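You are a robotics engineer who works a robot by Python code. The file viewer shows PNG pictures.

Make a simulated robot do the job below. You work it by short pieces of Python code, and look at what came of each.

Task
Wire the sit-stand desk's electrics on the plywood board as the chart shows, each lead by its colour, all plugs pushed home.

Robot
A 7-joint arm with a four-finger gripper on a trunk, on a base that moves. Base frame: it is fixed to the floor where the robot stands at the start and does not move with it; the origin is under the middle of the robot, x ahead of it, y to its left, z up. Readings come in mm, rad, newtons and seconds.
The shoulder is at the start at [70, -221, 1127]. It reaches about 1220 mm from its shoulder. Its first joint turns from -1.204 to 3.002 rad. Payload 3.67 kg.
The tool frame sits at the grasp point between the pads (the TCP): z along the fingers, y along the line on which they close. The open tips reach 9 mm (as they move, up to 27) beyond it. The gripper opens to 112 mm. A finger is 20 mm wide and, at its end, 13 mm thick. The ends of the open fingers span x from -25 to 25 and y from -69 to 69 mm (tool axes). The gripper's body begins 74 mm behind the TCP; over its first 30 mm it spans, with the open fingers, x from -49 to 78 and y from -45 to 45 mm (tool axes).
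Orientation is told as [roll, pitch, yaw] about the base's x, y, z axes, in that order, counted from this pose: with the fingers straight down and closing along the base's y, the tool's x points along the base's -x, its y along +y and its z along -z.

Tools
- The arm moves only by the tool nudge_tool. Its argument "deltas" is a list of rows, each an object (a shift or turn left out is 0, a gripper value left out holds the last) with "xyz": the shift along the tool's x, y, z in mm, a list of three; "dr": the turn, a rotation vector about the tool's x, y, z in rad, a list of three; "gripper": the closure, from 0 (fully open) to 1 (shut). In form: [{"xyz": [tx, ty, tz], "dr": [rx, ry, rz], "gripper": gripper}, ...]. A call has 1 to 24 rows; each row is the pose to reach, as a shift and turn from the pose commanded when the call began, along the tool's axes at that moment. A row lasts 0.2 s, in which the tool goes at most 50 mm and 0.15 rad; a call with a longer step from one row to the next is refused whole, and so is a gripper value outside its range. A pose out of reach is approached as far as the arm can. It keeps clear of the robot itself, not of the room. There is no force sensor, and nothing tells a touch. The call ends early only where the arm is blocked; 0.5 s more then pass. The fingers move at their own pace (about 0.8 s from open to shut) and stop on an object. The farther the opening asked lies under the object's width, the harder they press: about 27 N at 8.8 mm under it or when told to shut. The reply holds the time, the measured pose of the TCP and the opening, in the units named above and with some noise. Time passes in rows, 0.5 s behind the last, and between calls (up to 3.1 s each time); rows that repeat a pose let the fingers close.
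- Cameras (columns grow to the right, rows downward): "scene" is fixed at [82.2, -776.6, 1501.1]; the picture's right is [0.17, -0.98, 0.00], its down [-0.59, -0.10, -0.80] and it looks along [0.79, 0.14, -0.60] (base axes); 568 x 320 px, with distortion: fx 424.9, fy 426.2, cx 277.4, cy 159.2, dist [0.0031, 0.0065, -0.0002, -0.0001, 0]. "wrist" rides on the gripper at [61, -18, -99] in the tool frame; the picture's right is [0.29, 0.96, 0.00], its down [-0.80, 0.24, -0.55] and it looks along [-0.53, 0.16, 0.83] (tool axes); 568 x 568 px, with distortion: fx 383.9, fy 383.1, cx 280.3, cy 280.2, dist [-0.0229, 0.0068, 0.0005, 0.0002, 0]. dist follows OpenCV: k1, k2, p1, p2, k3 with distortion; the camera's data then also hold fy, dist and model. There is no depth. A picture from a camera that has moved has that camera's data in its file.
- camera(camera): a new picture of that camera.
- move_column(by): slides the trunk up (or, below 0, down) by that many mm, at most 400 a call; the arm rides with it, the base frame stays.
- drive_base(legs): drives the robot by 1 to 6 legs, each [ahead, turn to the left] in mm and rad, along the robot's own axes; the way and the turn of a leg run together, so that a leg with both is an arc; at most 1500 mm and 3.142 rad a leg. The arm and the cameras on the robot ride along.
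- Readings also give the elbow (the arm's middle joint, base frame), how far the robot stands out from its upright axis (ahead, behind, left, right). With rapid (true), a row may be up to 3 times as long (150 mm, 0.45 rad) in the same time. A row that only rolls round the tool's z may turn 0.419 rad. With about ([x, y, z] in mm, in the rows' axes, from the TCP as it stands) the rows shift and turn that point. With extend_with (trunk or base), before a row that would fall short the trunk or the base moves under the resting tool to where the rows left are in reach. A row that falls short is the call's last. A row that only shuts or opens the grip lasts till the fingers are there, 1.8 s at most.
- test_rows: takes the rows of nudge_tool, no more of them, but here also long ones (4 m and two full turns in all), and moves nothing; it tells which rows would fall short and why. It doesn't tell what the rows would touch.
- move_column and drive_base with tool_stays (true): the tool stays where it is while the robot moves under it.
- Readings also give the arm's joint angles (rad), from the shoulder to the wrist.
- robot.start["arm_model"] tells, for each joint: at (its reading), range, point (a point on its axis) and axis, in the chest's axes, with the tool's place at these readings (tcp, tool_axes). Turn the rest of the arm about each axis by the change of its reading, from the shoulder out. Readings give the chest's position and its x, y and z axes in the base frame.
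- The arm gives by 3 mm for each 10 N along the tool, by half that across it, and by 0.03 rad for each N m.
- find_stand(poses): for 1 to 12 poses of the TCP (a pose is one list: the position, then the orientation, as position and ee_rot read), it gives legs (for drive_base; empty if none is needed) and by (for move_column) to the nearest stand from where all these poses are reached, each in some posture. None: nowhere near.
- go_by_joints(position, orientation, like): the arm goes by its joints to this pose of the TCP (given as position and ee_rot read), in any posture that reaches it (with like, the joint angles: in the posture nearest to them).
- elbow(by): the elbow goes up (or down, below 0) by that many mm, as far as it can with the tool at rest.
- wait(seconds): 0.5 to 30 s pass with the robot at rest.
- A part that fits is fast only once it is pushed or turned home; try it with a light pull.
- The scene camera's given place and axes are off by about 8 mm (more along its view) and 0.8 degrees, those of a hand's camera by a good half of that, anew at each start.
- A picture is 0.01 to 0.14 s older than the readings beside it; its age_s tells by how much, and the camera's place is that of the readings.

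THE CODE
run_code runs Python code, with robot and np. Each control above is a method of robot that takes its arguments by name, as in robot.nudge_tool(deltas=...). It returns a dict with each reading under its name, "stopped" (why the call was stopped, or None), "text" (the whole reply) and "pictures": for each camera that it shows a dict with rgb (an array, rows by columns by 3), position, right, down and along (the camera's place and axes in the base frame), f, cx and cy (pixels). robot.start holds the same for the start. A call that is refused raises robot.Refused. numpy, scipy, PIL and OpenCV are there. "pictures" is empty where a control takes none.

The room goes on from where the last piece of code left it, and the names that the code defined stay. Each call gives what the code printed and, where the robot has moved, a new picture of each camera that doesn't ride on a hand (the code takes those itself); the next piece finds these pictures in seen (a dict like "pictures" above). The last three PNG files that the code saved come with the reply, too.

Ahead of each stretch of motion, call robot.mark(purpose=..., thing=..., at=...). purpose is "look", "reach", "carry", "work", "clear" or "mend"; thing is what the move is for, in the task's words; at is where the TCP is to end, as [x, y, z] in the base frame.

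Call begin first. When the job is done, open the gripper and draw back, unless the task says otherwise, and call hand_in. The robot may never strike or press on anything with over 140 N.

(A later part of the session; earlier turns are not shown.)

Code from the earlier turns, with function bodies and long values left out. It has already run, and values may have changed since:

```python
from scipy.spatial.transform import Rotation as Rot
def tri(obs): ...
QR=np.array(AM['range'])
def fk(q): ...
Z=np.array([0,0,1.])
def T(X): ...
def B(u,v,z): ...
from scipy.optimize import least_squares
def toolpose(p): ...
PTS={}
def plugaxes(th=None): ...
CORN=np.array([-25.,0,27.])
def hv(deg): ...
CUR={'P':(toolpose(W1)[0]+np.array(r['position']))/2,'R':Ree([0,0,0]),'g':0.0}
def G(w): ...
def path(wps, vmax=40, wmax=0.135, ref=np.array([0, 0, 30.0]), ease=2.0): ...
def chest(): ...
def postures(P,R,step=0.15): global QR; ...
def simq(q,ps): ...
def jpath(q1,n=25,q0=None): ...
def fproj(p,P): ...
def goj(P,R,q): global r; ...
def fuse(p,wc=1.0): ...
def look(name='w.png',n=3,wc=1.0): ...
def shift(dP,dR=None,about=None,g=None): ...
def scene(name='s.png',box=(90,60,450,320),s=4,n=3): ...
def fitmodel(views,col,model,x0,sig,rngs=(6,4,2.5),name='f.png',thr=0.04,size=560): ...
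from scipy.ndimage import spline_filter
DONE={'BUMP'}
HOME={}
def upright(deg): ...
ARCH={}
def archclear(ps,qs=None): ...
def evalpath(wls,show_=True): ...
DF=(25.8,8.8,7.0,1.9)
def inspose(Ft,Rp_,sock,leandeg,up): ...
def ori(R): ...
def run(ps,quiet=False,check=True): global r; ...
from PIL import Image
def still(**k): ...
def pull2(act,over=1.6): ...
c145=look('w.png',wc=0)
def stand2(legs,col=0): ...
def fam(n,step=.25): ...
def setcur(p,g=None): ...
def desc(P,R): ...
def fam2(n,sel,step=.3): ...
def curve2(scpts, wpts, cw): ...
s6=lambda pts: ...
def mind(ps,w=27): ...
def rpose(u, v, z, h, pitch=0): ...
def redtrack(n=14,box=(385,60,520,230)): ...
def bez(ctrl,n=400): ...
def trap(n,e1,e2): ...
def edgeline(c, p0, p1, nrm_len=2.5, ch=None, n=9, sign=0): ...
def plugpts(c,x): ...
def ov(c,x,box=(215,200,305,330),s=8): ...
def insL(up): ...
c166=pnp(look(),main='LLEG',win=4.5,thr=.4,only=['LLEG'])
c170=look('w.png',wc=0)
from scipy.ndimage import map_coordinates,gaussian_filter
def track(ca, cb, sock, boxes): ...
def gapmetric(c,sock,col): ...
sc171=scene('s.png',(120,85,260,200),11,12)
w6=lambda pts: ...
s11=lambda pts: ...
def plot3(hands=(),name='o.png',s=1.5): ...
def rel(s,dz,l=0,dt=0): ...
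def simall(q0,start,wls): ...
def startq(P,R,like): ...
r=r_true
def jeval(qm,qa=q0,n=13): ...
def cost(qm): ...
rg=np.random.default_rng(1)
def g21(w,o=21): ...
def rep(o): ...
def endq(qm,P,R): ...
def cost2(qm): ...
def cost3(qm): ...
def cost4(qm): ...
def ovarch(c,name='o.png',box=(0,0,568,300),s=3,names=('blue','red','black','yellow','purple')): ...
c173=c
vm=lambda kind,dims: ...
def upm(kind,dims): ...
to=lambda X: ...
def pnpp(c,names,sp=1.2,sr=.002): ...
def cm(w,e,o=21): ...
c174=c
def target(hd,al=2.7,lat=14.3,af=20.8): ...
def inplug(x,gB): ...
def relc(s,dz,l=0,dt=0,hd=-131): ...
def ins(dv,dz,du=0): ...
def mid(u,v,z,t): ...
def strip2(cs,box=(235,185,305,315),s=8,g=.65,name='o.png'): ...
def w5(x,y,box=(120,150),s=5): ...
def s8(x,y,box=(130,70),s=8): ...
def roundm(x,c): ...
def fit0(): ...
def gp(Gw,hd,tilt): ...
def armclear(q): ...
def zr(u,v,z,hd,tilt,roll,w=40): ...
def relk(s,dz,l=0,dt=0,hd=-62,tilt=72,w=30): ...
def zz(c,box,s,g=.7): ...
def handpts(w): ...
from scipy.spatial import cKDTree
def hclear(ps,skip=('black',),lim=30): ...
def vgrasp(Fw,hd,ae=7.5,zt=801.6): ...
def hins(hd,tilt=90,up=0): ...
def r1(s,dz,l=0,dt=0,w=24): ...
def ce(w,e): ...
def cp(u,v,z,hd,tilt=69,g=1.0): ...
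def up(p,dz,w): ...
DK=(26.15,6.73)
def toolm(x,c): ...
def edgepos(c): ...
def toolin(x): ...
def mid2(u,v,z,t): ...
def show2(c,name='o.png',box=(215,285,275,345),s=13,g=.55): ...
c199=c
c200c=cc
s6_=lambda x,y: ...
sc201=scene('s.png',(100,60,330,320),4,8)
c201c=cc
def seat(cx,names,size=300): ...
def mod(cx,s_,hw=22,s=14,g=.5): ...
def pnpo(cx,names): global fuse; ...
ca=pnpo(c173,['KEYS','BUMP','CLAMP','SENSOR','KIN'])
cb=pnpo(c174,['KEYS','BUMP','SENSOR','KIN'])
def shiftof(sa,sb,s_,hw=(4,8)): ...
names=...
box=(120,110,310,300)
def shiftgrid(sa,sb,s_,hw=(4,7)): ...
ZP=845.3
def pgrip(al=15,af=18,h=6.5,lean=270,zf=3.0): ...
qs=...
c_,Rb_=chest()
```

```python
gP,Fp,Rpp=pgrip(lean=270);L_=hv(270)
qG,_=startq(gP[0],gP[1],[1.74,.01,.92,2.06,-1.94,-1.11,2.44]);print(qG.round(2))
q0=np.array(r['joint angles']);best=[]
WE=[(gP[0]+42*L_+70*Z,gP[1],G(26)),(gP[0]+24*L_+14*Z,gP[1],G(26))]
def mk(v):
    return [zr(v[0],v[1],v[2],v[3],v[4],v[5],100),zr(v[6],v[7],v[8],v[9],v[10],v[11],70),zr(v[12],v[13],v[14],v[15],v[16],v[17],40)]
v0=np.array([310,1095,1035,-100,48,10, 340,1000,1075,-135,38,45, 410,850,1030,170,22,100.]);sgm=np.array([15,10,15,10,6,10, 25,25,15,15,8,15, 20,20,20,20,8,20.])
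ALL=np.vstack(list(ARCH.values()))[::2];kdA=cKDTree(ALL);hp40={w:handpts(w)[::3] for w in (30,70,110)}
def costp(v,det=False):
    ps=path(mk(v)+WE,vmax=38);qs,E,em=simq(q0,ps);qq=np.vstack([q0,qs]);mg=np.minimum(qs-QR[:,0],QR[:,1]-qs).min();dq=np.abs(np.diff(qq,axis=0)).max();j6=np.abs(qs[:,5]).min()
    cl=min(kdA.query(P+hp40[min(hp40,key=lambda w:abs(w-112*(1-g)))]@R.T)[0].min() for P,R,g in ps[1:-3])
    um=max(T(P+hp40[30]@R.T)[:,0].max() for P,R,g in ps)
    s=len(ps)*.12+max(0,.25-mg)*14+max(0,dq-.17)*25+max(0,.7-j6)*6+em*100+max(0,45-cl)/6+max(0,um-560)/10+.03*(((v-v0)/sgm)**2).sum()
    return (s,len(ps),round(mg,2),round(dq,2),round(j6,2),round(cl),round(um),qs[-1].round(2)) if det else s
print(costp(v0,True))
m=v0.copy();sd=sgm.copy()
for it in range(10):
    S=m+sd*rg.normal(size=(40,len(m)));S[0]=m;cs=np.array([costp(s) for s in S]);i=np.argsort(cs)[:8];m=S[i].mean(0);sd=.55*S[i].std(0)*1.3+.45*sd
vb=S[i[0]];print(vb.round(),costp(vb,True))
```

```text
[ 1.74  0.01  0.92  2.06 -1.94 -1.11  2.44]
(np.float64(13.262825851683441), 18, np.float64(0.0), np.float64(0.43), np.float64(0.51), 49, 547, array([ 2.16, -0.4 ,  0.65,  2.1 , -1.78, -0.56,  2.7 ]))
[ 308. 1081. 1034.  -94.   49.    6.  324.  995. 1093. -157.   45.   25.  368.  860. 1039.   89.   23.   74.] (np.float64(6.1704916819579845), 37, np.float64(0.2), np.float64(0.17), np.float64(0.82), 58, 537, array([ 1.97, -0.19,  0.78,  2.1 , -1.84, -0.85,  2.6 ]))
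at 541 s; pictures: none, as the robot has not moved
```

```python
for A_ in (zr(302,1090,1060,-88,48,0,70),zr(310,1075,1090,-88,40,0,70)):
    pa=path([A_],vmax=38);qa=simq(q0,pa)[0][-1];print('A',len(pa),qa.round(2));hclear(pa,skip=(),lim=50)
    for dz,dv in ((70,42),(120,50),(170,50)):
        Pb=gP[0]+dv*L_+dz*Z
        for like in ([1.74,.01,.92,2.06,-1.94,-1.11,2.44],[1.95,-.12,.79,2.06,-1.87,-.91,2.53]):
            qb,e_=startq(Pb,gP[1],like);a=jeval(qb,qa,25);jp,E=jpath(qb,25,qa)
            cl=[kdA.query(P+hp40[70]@R.T)[0].min() for P,R,g in jp]
            print('  ',dz,qb.round(2),{k:np.round(v,1).tolist() for k,v in a.items() if k in('dev','umax','ln','rot','sink')},'arch',round(min(cl)),int(np.argmin(cl)))
print([desc(p,R) for p,R,g in jp[::3]])
```

```text
A 5 [ 1.95  0.28  0.63  1.33 -0.24 -1.53  0.72]
{}
   70 [ 1.83  0.    1.02  2.16 -1.84 -1.17  2.49] {'dev': 59.4, 'umax': 520.3, 'ln': 401.0, 'rot': 1.6, 'sink': 7.7} arch 2 9
   70 [ 2.01 -0.13  0.89  2.16 -1.77 -0.94  2.55] {'dev': 39.2, 'umax': 520.3, 'ln': 389.8, 'rot': 1.6, 'sink': 0.0} arch 2 17
   120 [ 1.9   0.02  1.09  2.2  -1.76 -1.2   2.47] {'dev': 47.8, 'umax': 520.3, 'ln': 387.6, 'rot': 1.6, 'sink': 14.4} arch 3 11
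   120 [ 2.09 -0.1   0.96  2.2  -1.67 -0.96  2.51] {'dev': 28.1, 'umax': 520.3, 'ln': 378.9, 'rot': 1.5, 'sink': 0.3} arch 2 15
   170 [ 1.97  0.05  1.15  2.22 -1.66 -1.22  2.42] {'dev': 37.1, 'umax': 520.3, 'ln': 375.5, 'rot': 1.5, 'sink': 24.8} arch 3 10
   170 [ 2.17 -0.06  1.02  2.22 -1.56 -0.97  2.43] {'dev': 21.3, 'umax': 520.3, 'ln': 370.0, 'rot': 1.4, 'sink': 5.3} arch 14 12
A 6 [ 2.07  0.29  0.62  1.46 -0.28 -1.4   0.78]
{}
   70 [ 1.83  0.    1.02  2.16 -1.84 -1.17  2.49] {'dev': 60.6, 'umax': 520.3, 'ln': 396.2, 'rot': 1.4, 'sink': 2.7} arch 2 10
   70 [ 2.01 -0.13  0.89  2.16 -1.77 -0.94  2.55] {'dev': 41.7, 'umax': 520.3, 'ln': 384.8, 'rot': 1.4, 'sink': 0.0} arch 1 12
   120 [ 1.9   0.02  1.09  2.2  -1.76 -1.2   2.47] {'dev': 49.8, 'umax': 520.3, 'ln': 378.2, 'rot': 1.4, 'sink': 7.1} arch 2 11
   120 [ 2.09 -0.1   0.96  2.2  -1.67 -0.96  2.51] {'dev': 29.9, 'umax': 520.3, 'ln': 368.4, 'rot': 1.3, 'sink': 0.0} arch 4 11
   170 [ 1.97  0.05  1.15  2.22 -1.66 -1.22  2.42] {'dev': 39.5, 'umax': 520.3, 'ln': 361.2, 'rot': 1.3, 'sink': 14.3} arch 15 11
   170 [ 2.17 -0.06  1.02  2.22 -1.56 -0.97  2.43] {'dev': 20.4, 'umax': 520.3, 'ln': 353.8, 'rot': 1.3, 'sink': 0.0} arch 30 13
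[([310.0, 1075.0, 1070.0], -88, 40), ([320.0, 1041.0, 1054.0], -89, 34), ([331.0, 1012.0, 1041.0], -89, 29), ([345.0, 984.0, 1032.0], -88, 24), ([362.0, 957.0, 1025.0], -86, 20), ([382.0, 927.0, 1021.0], -85, 17), ([404.0, 891.0, 1019.0], -86, 15), ([426.0, 848.0, 1018.0], -87, 15), ([444.0, 797.0, 1018.0], -90, 15)]
at 541 s; pictures: none, as the robot has not moved
```

```python
WA=[zr(303,1098,1020,-88,50,0,90),zr(310,1080,1125,-88,41,0,50)]
pa=path(WA,vmax=38);qa=simq(q0,pa)[0][-1];print('A',len(pa),qa.round(2));hclear(pa,skip=(),lim=60)
Pb=gP[0]+42*L_+215*Z
qb,e_=startq(Pb,gP[1],[2.12,0,1.14,2.22,-1.55,-1.15,2.38]);a=jeval(qb,qa,25);jp,E=jpath(qb,25,qa)
cl=[kdA.query(P+handpts(50)@R.T)[0].min() for P,R,g in jp]
print(qb.round(2),{k:np.round(v,1).tolist() for k,v in a.items() if k!='end'},'arch',round(min(cl)),int(np.argmin(cl)));print([desc(p,R) for p,R,g in jp[::4]])
sv=dict(CUR);CUR['P'],CUR['R'],CUR['g']=Pb,gP[1],G(50);pd=path([(gP[0]+38*L_+80*Z,gP[1],G(26)),(gP[0]+22*L_+12*Z,gP[1],G(26))]);CUR.update(sv)
qs,E,em=simq(qb,pd);rep([(pd,qs,E,em)]);hclear(pd,skip=(),lim=45);archclear(pd,qs)
```

```text
A 7 [ 2.1   0.29  0.63  1.44 -0.26 -1.46  0.78]
{}
[ 2.11  0.05  1.14  2.22 -1.53 -1.13  2.36] {'dev': 27.1, 'umax': 520.2, 'zmin': 1045.3, 'chart': 228.9, 'ln': 351.8, 'rot': 1.3, 'sink': 8.4, 'Eu': [-19.3, 111.3], 'Ev': 945.1} arch 59 12
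[([310.0, 1079.0, 1105.0], -88, 41), ([321.0, 1031.0, 1081.0], -90, 35), ([335.0, 989.0, 1065.0], -90, 29), ([355.0, 952.0, 1056.0], -88, 23), ([381.0, 912.0, 1052.0], -87, 18), ([413.0, 865.0, 1055.0], -87, 14), ([444.0, 805.0, 1063.0], -90, 15)]
   n 8 mg [0.86 0.32 1.44 0.3  0.97 0.88 0.47] j6min 1.02 err 0.000 dq 0.06 E 115.0 185.0 1446.0 end [ 1.85 -0.08  0.87  2.1  -1.89 -1.02  2.53]
{'corner': (30.2, 7, [15, 26, 26]), 'front': (42.9, 7, [15, -26, 26]), 'power': (19.6, 7, [15, -13, 27]), 'pPOWER': (8.8, 7, [-25, 13, 27]), 'yellow': (41.7, 7, [-25, -33, -21]), 'black': (19.5, 7, [-25, -13, 27])}
arches {'yellow': (43, 7, 'fingers'), 'black': (17, 7, 'fingers')}
at 541 s; pictures: none, as the robot has not moved
```

```python
robot.mark(purpose='mend',thing='black plug in POWER DC, lifted 3 mm by the tug on its lead',at=[float(x) for x in gP[0]])
run(pa)
q_now=np.array(r['joint angles']);assert np.abs(q_now-qa).max()<.15,(q_now,qa)
goj(Pb,gP[1],qb)
assert not r['stopped']
pd=path([(gP[0]+38*L_+80*Z,gP[1],G(26)),(gP[0]+22*L_+12*Z,gP[1],G(26))]);run(pd)
still();c=look(n=6,wc=0);c202=c
sc202=scene('s.png',(90,60,320,260),5,5)
```

```text
t 543.0 n 7 uvz [ 307.2 1097.7 1142.2] err [-2.2  0.  -3.2] [ 0. -1. -1.] w 49.9 q [ 2.09  0.29  0.63  1.44 -0.26 -1.46  0.78] elb [ -19.  979. 1554.] 
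t 545.9 uvz [ 443.4  781.8 1101.6] err [-0.8 -0.1  0.7] [ 4. -1. -5.] w 49.9 q [ 2.18  0.02  1.1   2.21 -1.5  -1.06  2.35] elb [ 121.  925. 1608.] 
t 547.8 n 8 uvz [444.  803.1 897.5] err [-0.2  1.1 -0.4] [ 1. -3. -1.] w 25.7 q [ 1.9  -0.12  0.83  2.09 -1.86 -0.95  2.55] elb [ 201.  959. 1472.] 
still 0 2.8
at 548 s; pictures: scene, w.png, s.png
```

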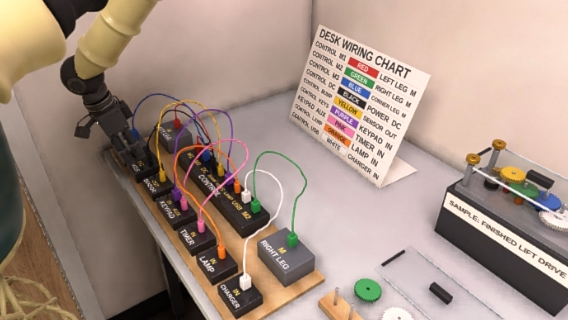

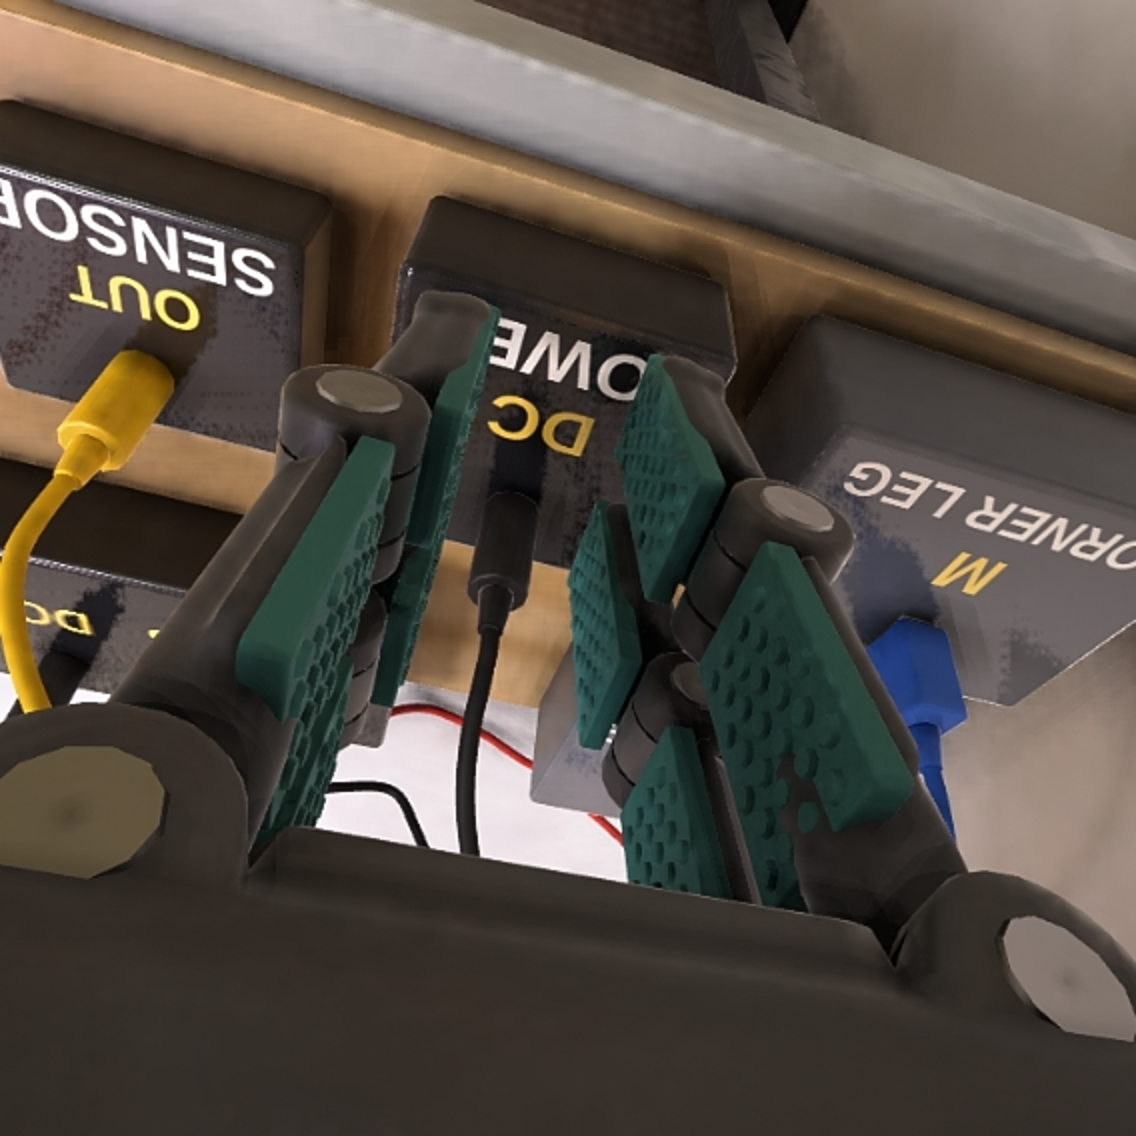

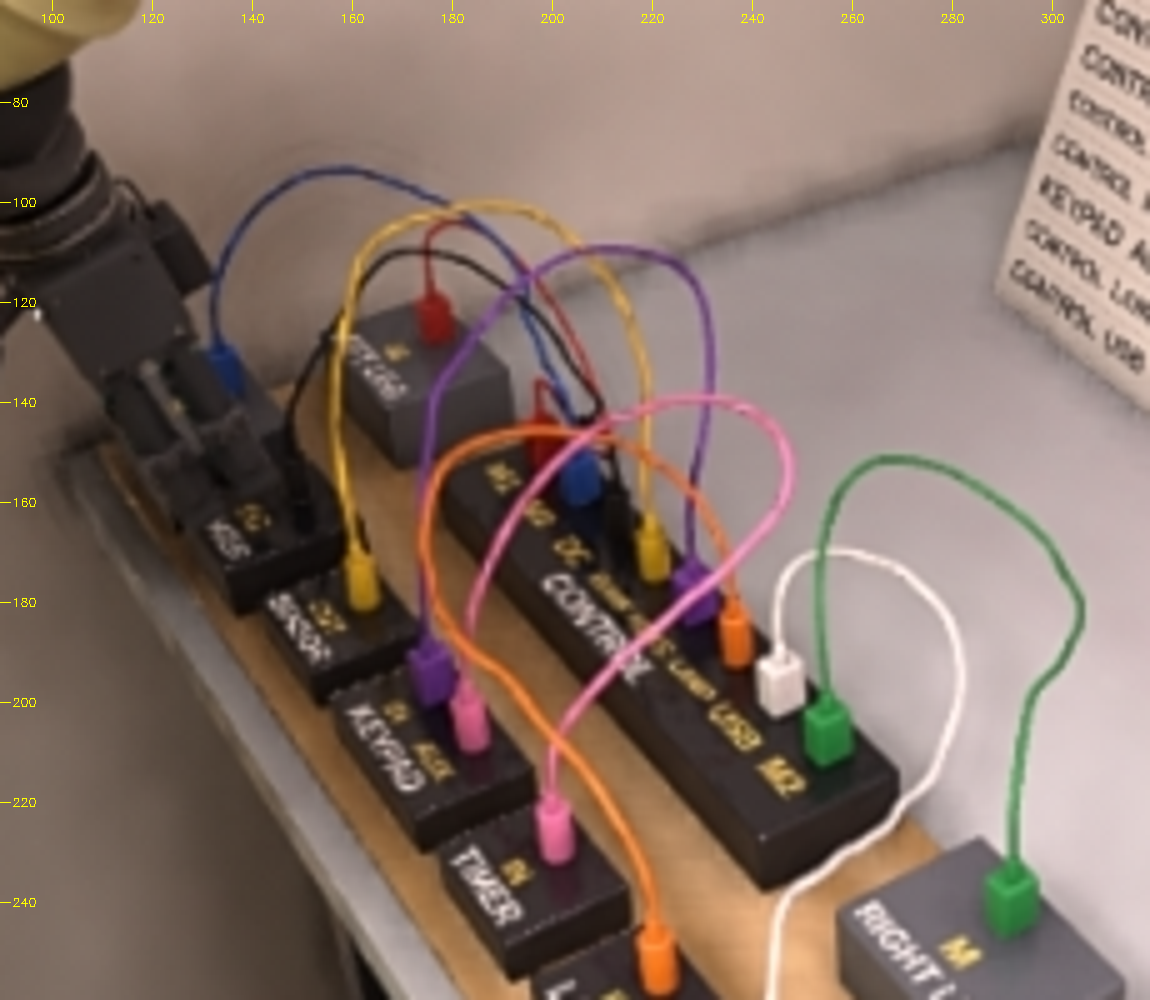

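```python
cc=pnpp(c,['SENSOR','CORNER']);c202c=cc
p=T(PTS['POWER'])
xP=fitmodel([(cc,cc['w']),(c201c,c201c['w'])],'black',upm('r',DK),[p[0],p[1],p[2]+2,.3],[2,2,2,1],rngs=(4,3,2.5),name='f.png',thr=.015)
xP0=fitmodel([(ca,ca['w']),(cb,cb['w'])],'black',upm('r',DK),[xP[0],xP[1],p[2],.3],[.1,.1,2,1],rngs=(4,3,2.5),name=None,thr=.015)
Image.fromarray(mod(cc,'POWER',hw=42,s=9)).save('o.png')
```

```text
pnpp vs readings [ 0.24 -0.36  1.36] [-0.9 -3.3  3.9] vs cmd [-0.77  0.14  0.74] {'SENSOR': (103, 0.24), 'CORNER': (39, 0.52)}
fit [444.12 847.57 848.54   0.21] n [89, 46] med px 0.46
fit [444.34 847.62 844.5    0.33] n [64, 69] med px 0.33
at 548 s; pictures: f.png, o.png
```

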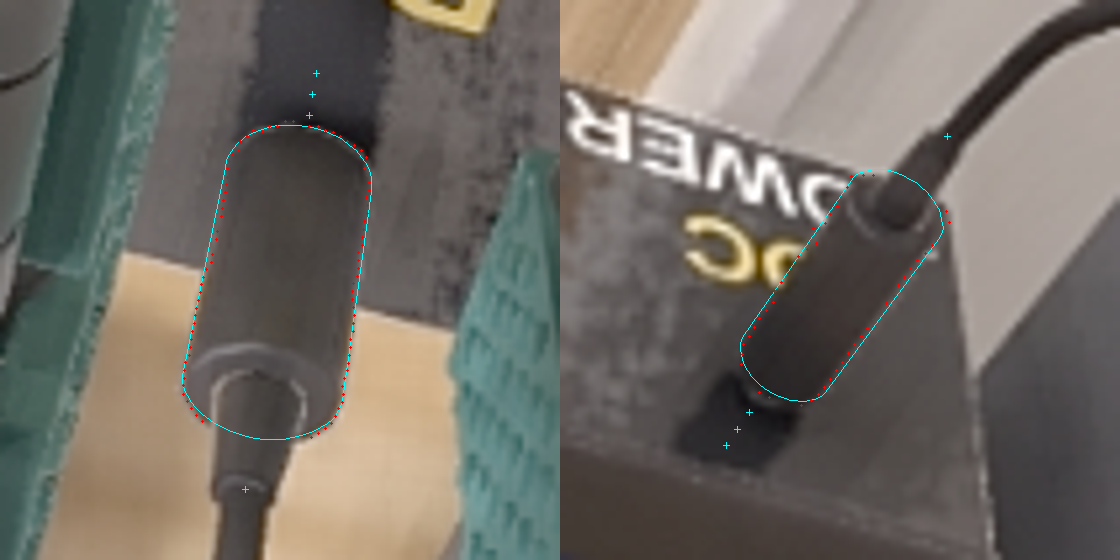

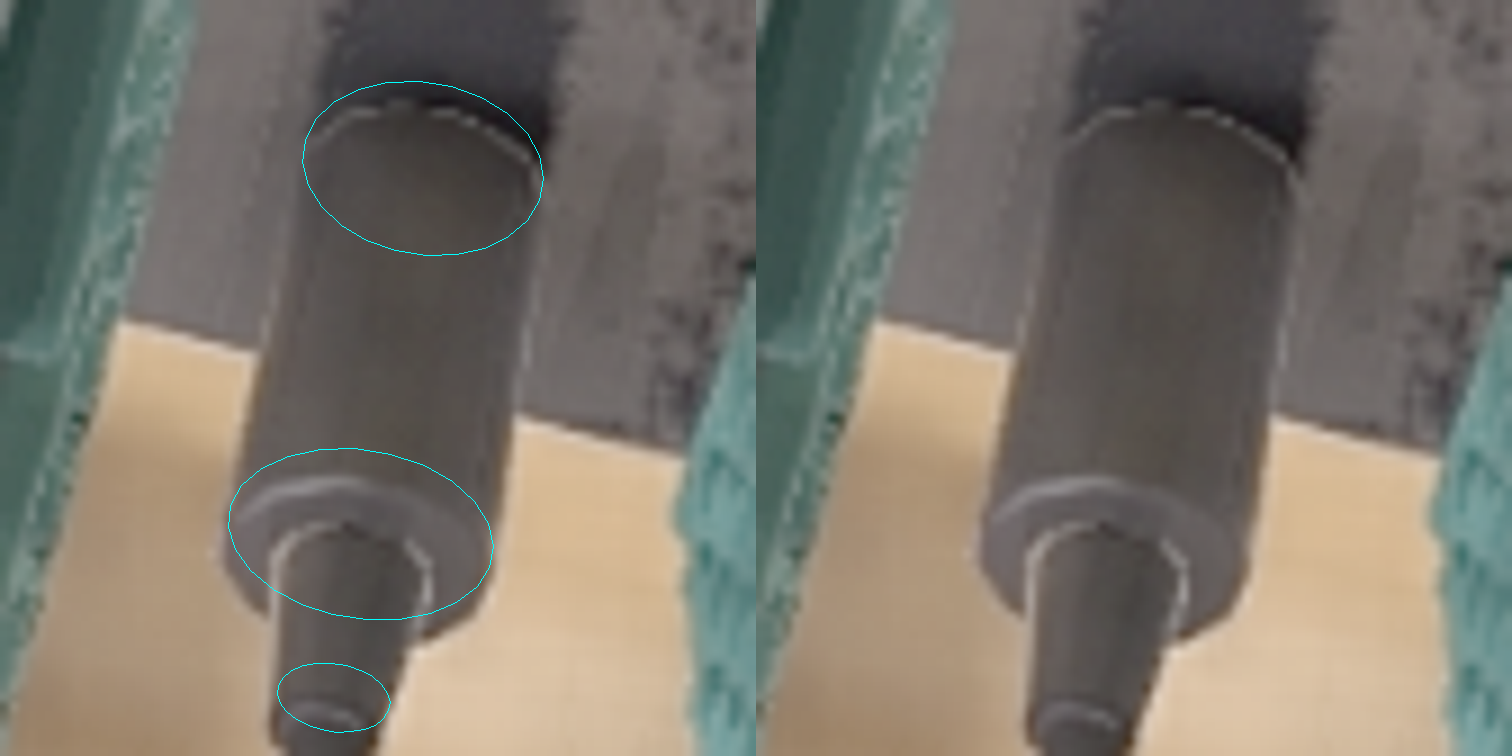

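```python
SP_=B(*xP[:3]);gP=inspose(Fp,Rpp,SP_,270,0);e=(cc['Pt']-CUR['P'])*.7
ps=path([(gP[0]-e+8*L_+4*Z,gP[1],G(23)),(gP[0]-e+.3*Z,gP[1],G(23))],vmax=10);run(ps)
still();c=look(n=6,wc=0);c203=c
cc=pnpp(c,['SENSOR','CORNER']);c203c=cc
xP1=fitmodel([(cc,cc['w'])],'black',upm('r',DK),xP,[2,2,.3,1],rngs=(4,3,2.5),name='f.png',thr=.015)
print('plug in tool',((B(*xP1[:3])-cc['Pt'])@cc['Rt']).round(2),'wanted',Fp.round(2),'axis',(-Z@cc['Rt']).round(3))
```

```text
t 549.2 n 5 uvz [444.8 822.7 887. ] err [ 0.1 -0.2  1.1] [ 1. -3.  1.] w 23.1 q [ 1.89 -0.11  0.8   2.06 -1.87 -0.92  2.51] elb [ 197.  965. 1463.] 
still 0 6.6
pnpp vs readings [0.2  0.45 0.23] [-0.9 -4.8  5.3] vs cmd [1.02 0.35 0.79] {'SENSOR': (103, 0.25), 'CORNER': (70, 0.33)}
fit [443.84 847.35 848.6    0.38] n [105] med px 0.22
plug in tool [-13.53  -1.7   43.06] wanted [-14.06   0.    42.7 ] axis [0.257 0.007 0.966]
at 549 s; pictures: scene, w.png, f.png
```

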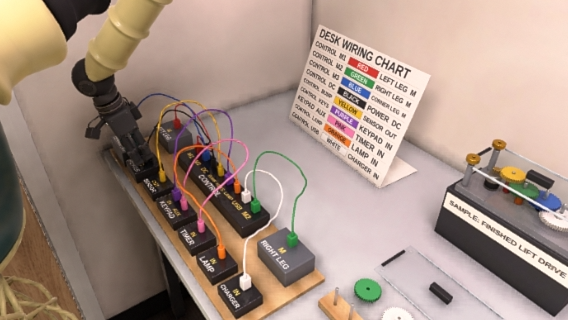

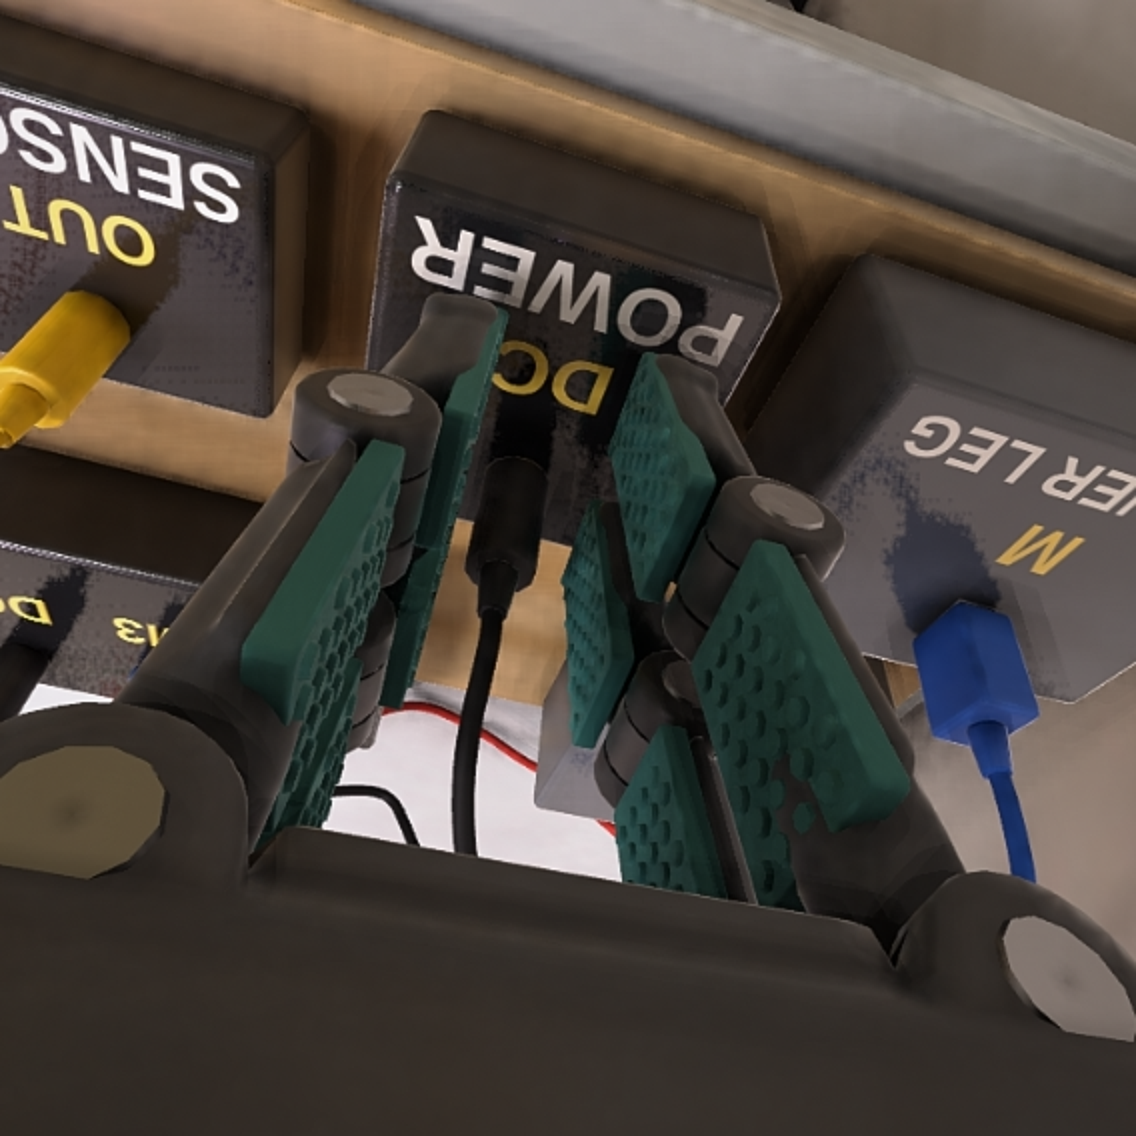

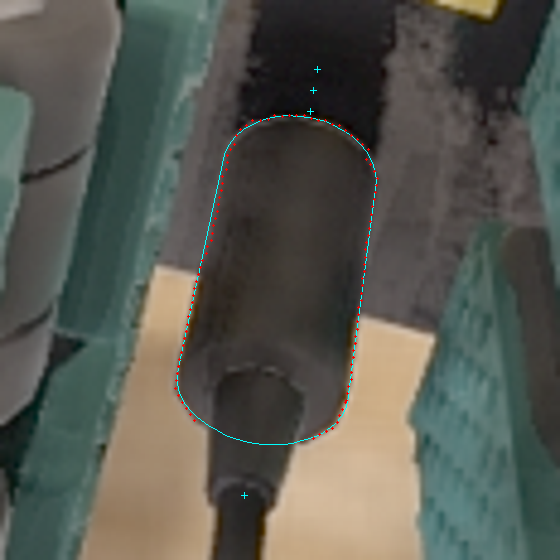

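```python
d=-1.5*CUR['R'][:,1]
run([shift(d,g=G(19)),shift(d,g=1.0)])
still();c=look(None,n=6,wc=0);c204=c
cc=pnpp(c,['SENSOR','CORNER']);c204c=cc
xP2=fitmodel([(cc,cc['w'])],'black',upm('r',DK),xP1,[1,.15,2,1],rngs=(3,2.5),name='f.png',thr=.015)
Ft=(B(*xP2[:3])-cc['Pt'])@cc['Rt'];Rp=Rpp.copy();print('plug in tool',Ft.round(2),'tool z',cc['Pt'][2])
```

```text
t 550.4 n 2 uvz [443.4 824.6 885.5] err [ 0.3  1.7 -0.4] [ 6. -0.  2.] w 13.9 q [ 1.89 -0.11  0.8   2.06 -1.87 -0.92  2.51] elb [ 195.  962. 1462.] 
still 1 7.4
pnpp vs readings [ 0.43 -0.63  0.31] [-1.  -5.   5.7] vs cmd [1.46 0.06 0.86] {'SENSOR': (107, 0.25), 'CORNER': (91, 0.28)}
fit [443.98 847.33 848.92   0.43] n [51] med px 0.47
plug in tool [-14.    -0.59  42.84] tool z 886.7893389808752
at 550 s; pictures: scene, f.png
```

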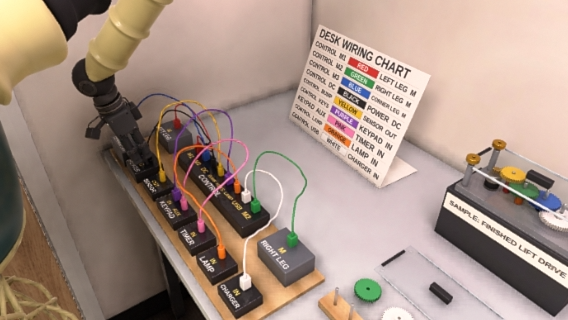

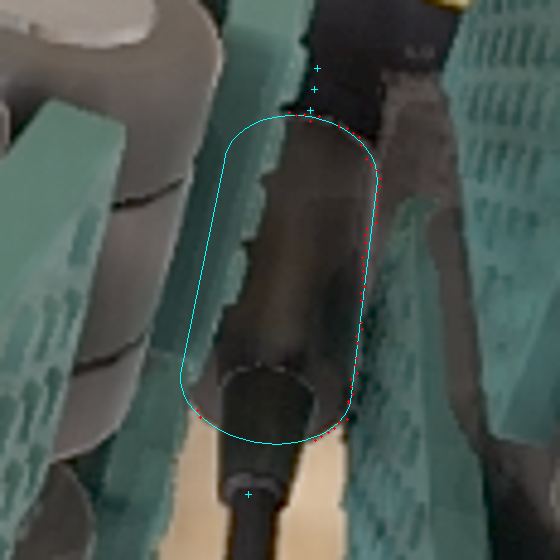

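```python
robot.mark(purpose='mend',thing='black plug pushed home in POWER DC',at=[float(x) for x in CUR['P']-3.5*Z])
D_=13.0;HOME['tilt']=.85;HOME['lat']=np.zeros(3)
run([shift(-z*Z,upright(.85*min(1,z/D_*1.3)),Ft) for z in (3,6.5,10,13)])
still();c=look(None,n=6,wc=0);c205=c
cc=pnpp(c,['SENSOR','CORNER']);c205c=cc
xP3=fitmodel([(cc,cc['w'])],'black',upm('r',DK),list(xP2[:2])+[845.5,.3],[1,.15,3,1],rngs=(4,3,2.5),name='f.png',thr=.015)
print('plug in tool',((B(*xP3[:3])-cc['Pt'])@cc['Rt']).round(2),'tool z',cc['Pt'][2],'front by grip',T(cc['Pt']+cc['Rt']@Ft))
strip2([c204,c205],box=(225,160,305,315),s=6,g=.5,name='o2.png')
```

```text
t 551.6 n 4 uvz [444.  822.9 881.9] err [ 0.8 -0.5  8.6] [-25.   7.   6.] w 13.9 q [ 1.88 -0.12  0.79  2.06 -1.9  -0.92  2.53] elb [ 198.  965. 1460.] 
still 0 4.6
pnpp vs readings [ 0.12 -0.71  0.07] [-0.8 -5.5  5.9] vs cmd [ 0.91 -0.94  9.48] {'SENSOR': (103, 0.31), 'CORNER': (79, 0.28)}
fit [443.58 847.32 845.83   0.2 ] n [49] med px 0.24
plug in tool [-14.    -0.8   42.27] tool z 882.7731503597514 front by grip [443.797 847.479 845.284]
at 552 s; pictures: scene, f.png, o2.png
```

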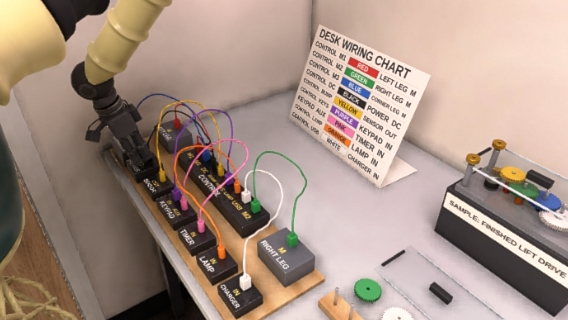

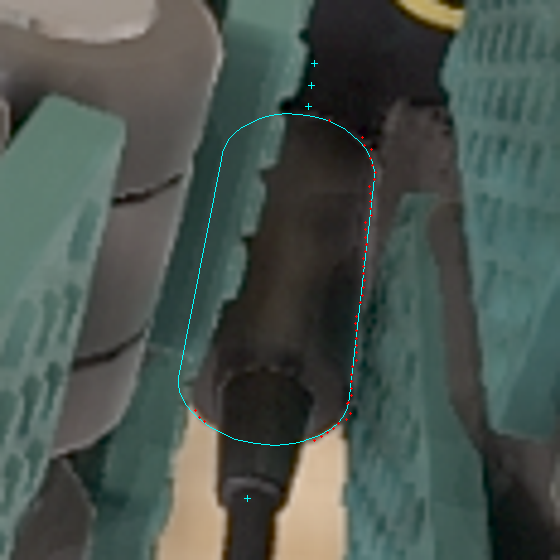

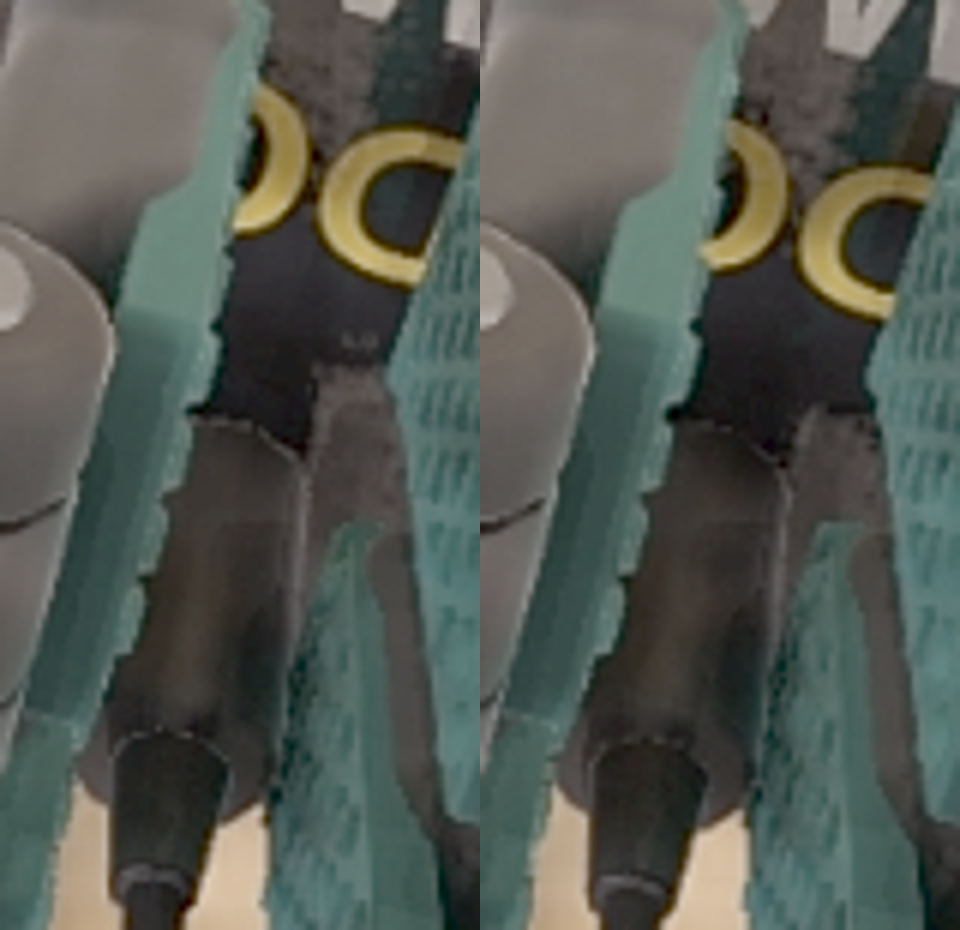

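```python
pull2(r['position'][2],2.9)
still();c=look(None,n=6,wc=0);c206=c
cc=pnpp(c,['SENSOR','CORNER']);c206c=cc
xP4=fitmodel([(cc,cc['w'])],'black',upm('r',DK),xP3,[1,.15,3,1],rngs=(4,3,2.5),name=None,thr=.015)
print('plug in tool',((B(*xP4[:3])-cc['Pt'])@cc['Rt']).round(2),'tool z',cc['Pt'][2],'front by grip',T(cc['Pt']+cc['Rt']@Ft))
strip2([c204,c205,c206],box=(225,160,305,315),s=6,g=.5,name='o2.png')
```

```text
t 552.4 n 2 uvz [443.9 823.5 882.4] err [ 0.8  0.7 -2. ] [8. 9. 1.] w 13.9 q [ 1.88 -0.1   0.8   2.06 -1.89 -0.92  2.52] elb [ 193.  966. 1458.] 
still 2 7.1
pnpp vs readings [ 0.    0.08 -0.22] [-0.9 -5.2  5.4] vs cmd [ 0.75  0.27 -1.21] {'SENSOR': (103, 0.24), 'CORNER': (88, 0.35)}
fit [443.47 847.29 846.08   0.16] n [48] med px 0.42
plug in tool [-14.06  -0.77  42.04] tool z 883.2334660734515 front by grip [443.665 847.438 845.294]
at 552 s; pictures: scene, o2.png
```

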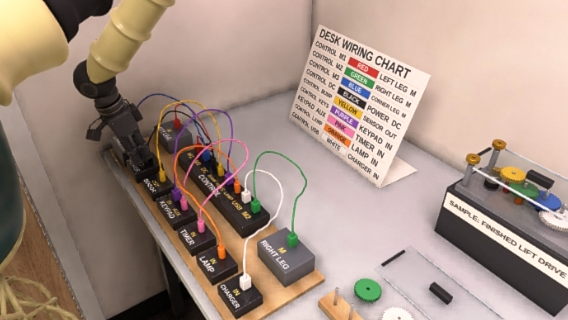

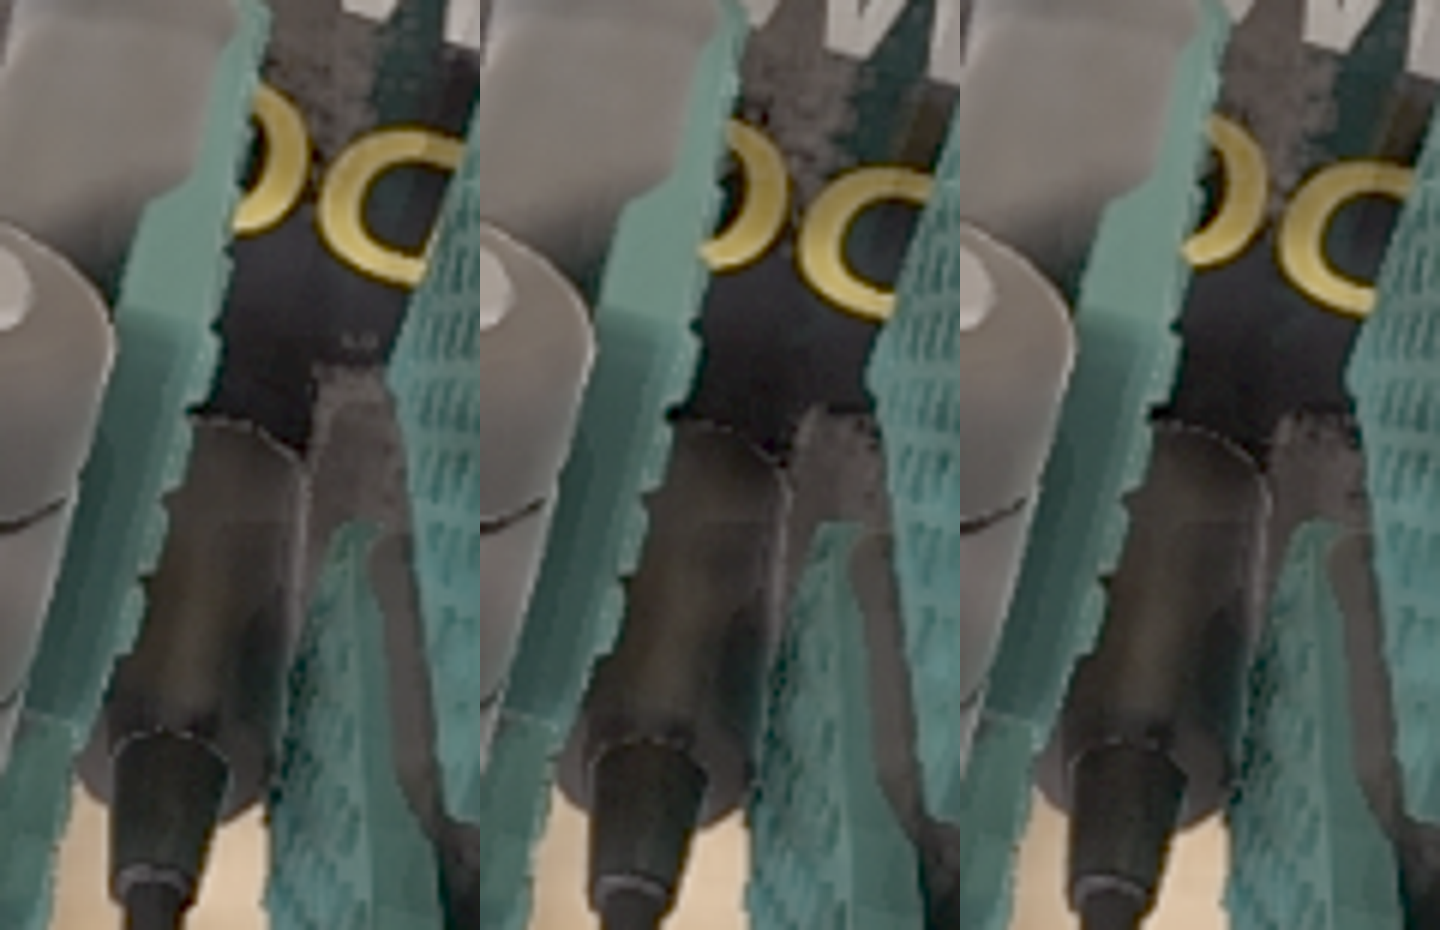

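```python
DONE.add('POWER')
scs=[k for k,v in globals().items() if isinstance(v,dict) and 'rgb' in v and getattr(v['rgb'],'shape',(0,))[0]==320];print(scs)
Image.fromarray(np.hstack([zz(c203c,(435,265,535,395),7,.6),zz(c202c,(415,270,515,400),7,.6)])).save('o.png')
for views in ([c203c,c201c],[c206c,c200c]):
    x=fitmodel([(v,v['w']) for v in views],'blue',upm('f',DF),[549,848.6,857,.3],[2,2,3,1],rngs=(3,2.5),name='f.png')
```

```text
['S0', 'S1', 'SC', 'sc', 'sc2', 'sc171', 'sc184', 'sc185', 'sc189', 'sc190', 'sc194', 'sc198', 'sc200', 'sc201', 'sc202']
fit [548.85 848.62 857.21   0.02] n [74, 63] med px 0.2
fit [549.02 848.71 857.06  -0.33] n [90, 56] med px 0.23
at 552 s; pictures: o.png, f.png
```

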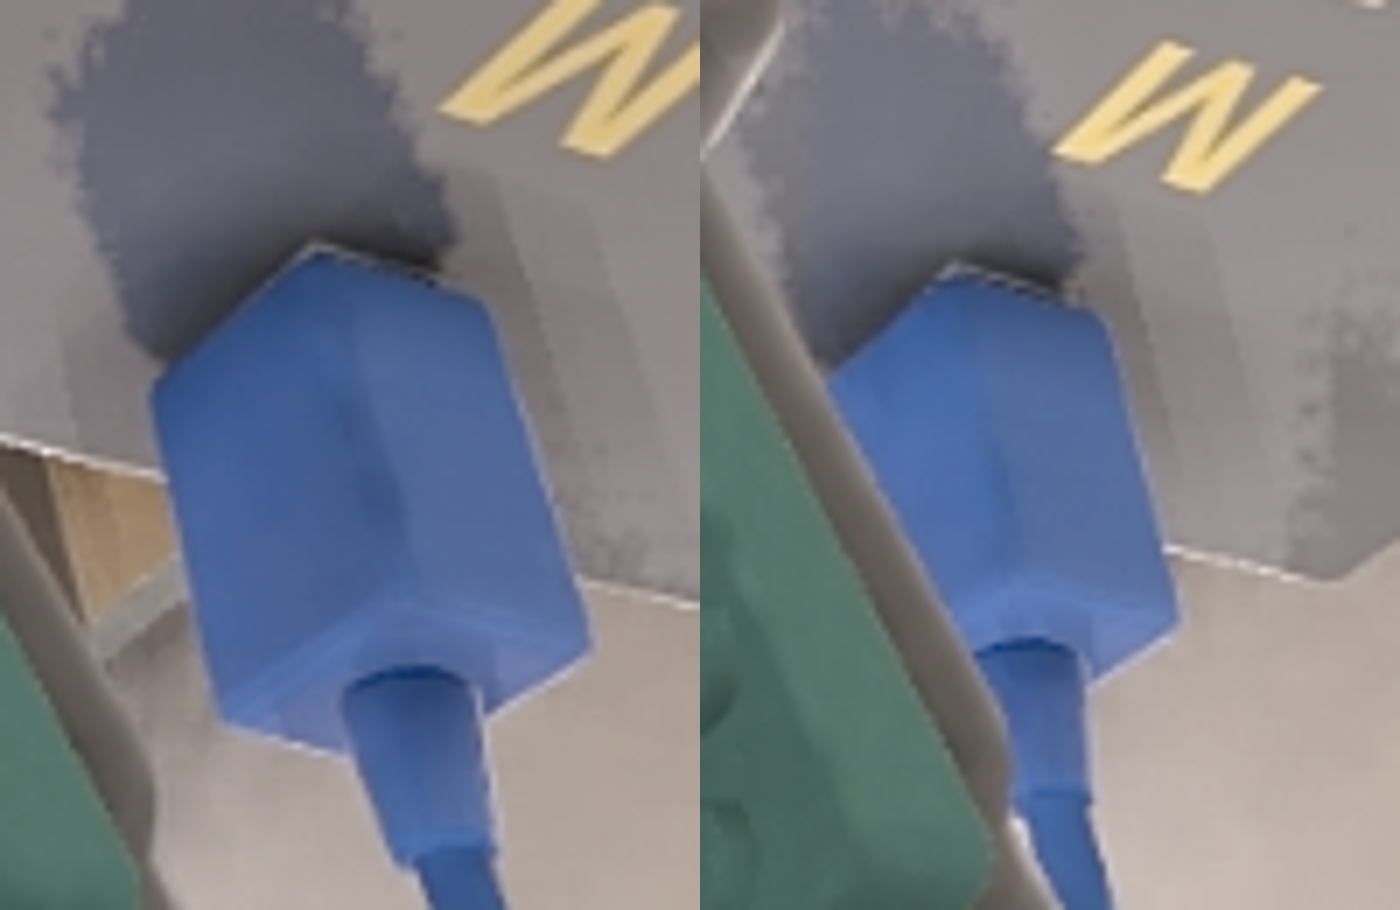

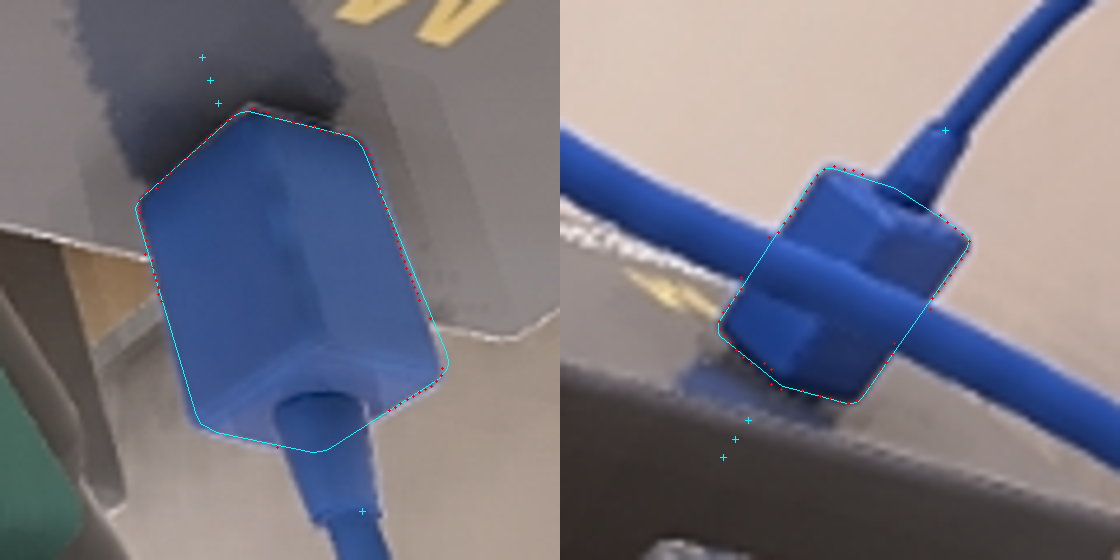

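```python
box1=(490,250,555,315);box2=(495,85,560,150)
Image.fromarray(np.hstack([zz(c203c,(455,250,555,330),8,.7),zz(c201c,(490,85,565,145),10,.7)[:600].copy() if 0 else np.array(Image.fromarray(zz(c201c,(490,85,565,145),10,.7)).resize((800,640)))])).save('o.png')
old=[k for k,v in globals().items() if isinstance(v,dict) and 'raw' in v and 'Pt' in v]
vis=[]
for k in old:
    v=globals()[k]
    try:
        d_=PTS['CORNER']-np.array(v['position']);dep=d_@np.array(v['along']);uv=fproj(v,PTS['CORNER'])
        if dep>50 and 10<uv[0]<558 and 10<uv[1]<400 and np.linalg.norm(d_)<260: vis.append((k,round(np.linalg.norm(d_)),uv.round().tolist(),v['w']))
    except Exception as e_: pass
print(vis)
```

```text
[('c', 197, [481.0, 316.0], 13.9), ('cc', 196, [481.0, 318.0], 13.9), ('c125', 230, [407.0, 319.0], 14.0), ('c126', 226, [407.0, 335.0], 14.0), ('c127', 222, [411.0, 346.0], 14.0), ('c128', 222, [410.0, 347.0], 14.0), ('c141', 178, [265.0, 209.0], 18.5), ('c142', 174, [263.0, 216.0], 18.5), ('c143', 171, [262.0, 226.0], 18.5), ('c144', 165, [260.0, 237.0], 18.5), ('c145', 165, [260.0, 237.0], 18.5), ('c166', 227, [475.0, 287.0], 18.3), ('c167', 228, [482.0, 291.0], 18.3), ('c168', 224, [486.0, 300.0], 18.3), ('c169', 219, [486.0, 317.0], 18.3), ('c170', 219, [488.0, 315.0], 18.3), ('c202', 216, [451.0, 319.0], 25.7), ('c202c', 217, [449.0, 318.0], 25.7), ('c203', 197, [478.0, 312.0], 23.1), ('c203c', 197, [478.0, 313.0], 23.1), ('c204', 197, [481.0, 312.0], 13.9), ('c204c', 198, [479.0, 314.0], 13.9), ('c205', 196, [482.0, 317.0], 13.9), ('c205c', 196, [480.0, 319.0], 13.9), ('c206', 197, [481.0, 316.0], 13.9), ('c206c', 196, [481.0, 318.0], 13.9)]
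at 552 s; pictures: o.png
```

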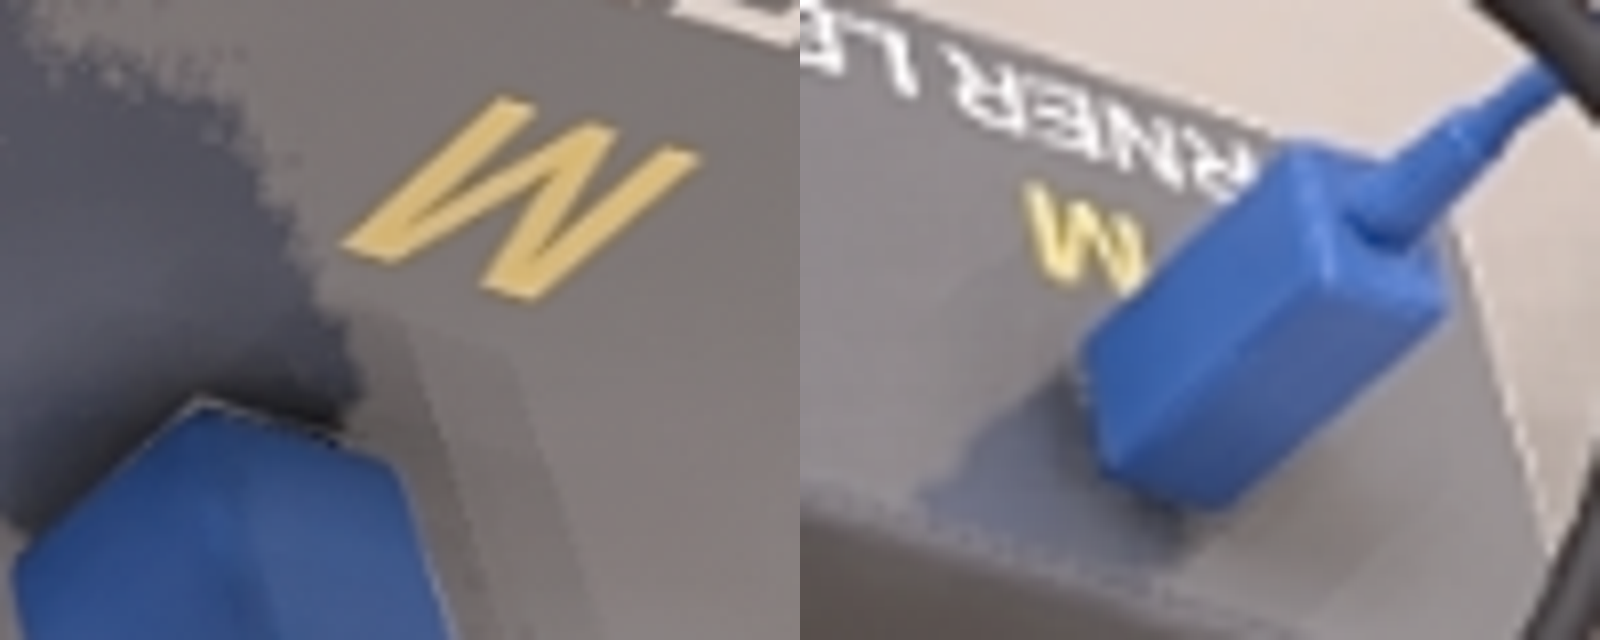

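```python
def around(cx,s_,hw=34,s=8,g=.65,dz=8):
    ce_=fproj(cx,PTS[s_]+dz*Z).round().astype(int);return zz(cx,(ce_[0]-hw,ce_[1]-hw,ce_[0]+hw,ce_[1]+hw),s,g)
Image.fromarray(np.vstack([np.hstack([around(c166,'CORNER'),around(c170,'CORNER'),around(c145,'CORNER')]),np.hstack([around(c203c,'CORNER'),around(c200c,'CORNER'),around(c199,'CORNER')])])).save('o.png')
for k in ('c166','c167','c168','c169','c170'):
    v=globals()[k];print(k,T(np.array(v['position'])).round(),end=' ');seat(v,['CORNER'])
for k in ('c141','c144','c145'):
    v=globals()[k];print(k,T(v['Pt']).round(1),T(np.array(v['position'])).round())
for a_,b_ in [((343,245),(1045,278)),((487,287),(1112,284)),((503,97),(1020,183))]:
    pa_=np.array([455+(a_[0]+.5)/8-.5,250+(a_[1]+.5)/8-.5]);pb_=np.array([490+(b_[0]-800+.5)/(800/75)-.5,85+(b_[1]+.5)/(640/60)-.5]);X,er=tri([(c203c,pa_),(c201c,pb_)]);print(T(X).round(1),er)
```

```text
c166 [404. 976. 976.] {'CORNER': -0.5}
c167 [404. 980. 974.] {'CORNER': -0.91}
c168 [406. 980. 968.] {'CORNER': -1.26}
c169 [408. 979. 962.] {'CORNER': -0.25}
c170 [408. 979. 962.] {'CORNER': 0.13}
c141 [520.  848.1 912. ] [427. 863. 985.]
c144 [520.3 847.8 894.3] [427. 862. 967.]
c145 [520.8 847.7 894.4] [428. 862. 968.]
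[543.7 828.4 855.5] [0.1, 0.1]
[551.  827.4 856.6] [0.49, 0.49]
[543.  816.3 855.9] [0.23, 0.23]
at 552 s; pictures: o.png, f.png
```

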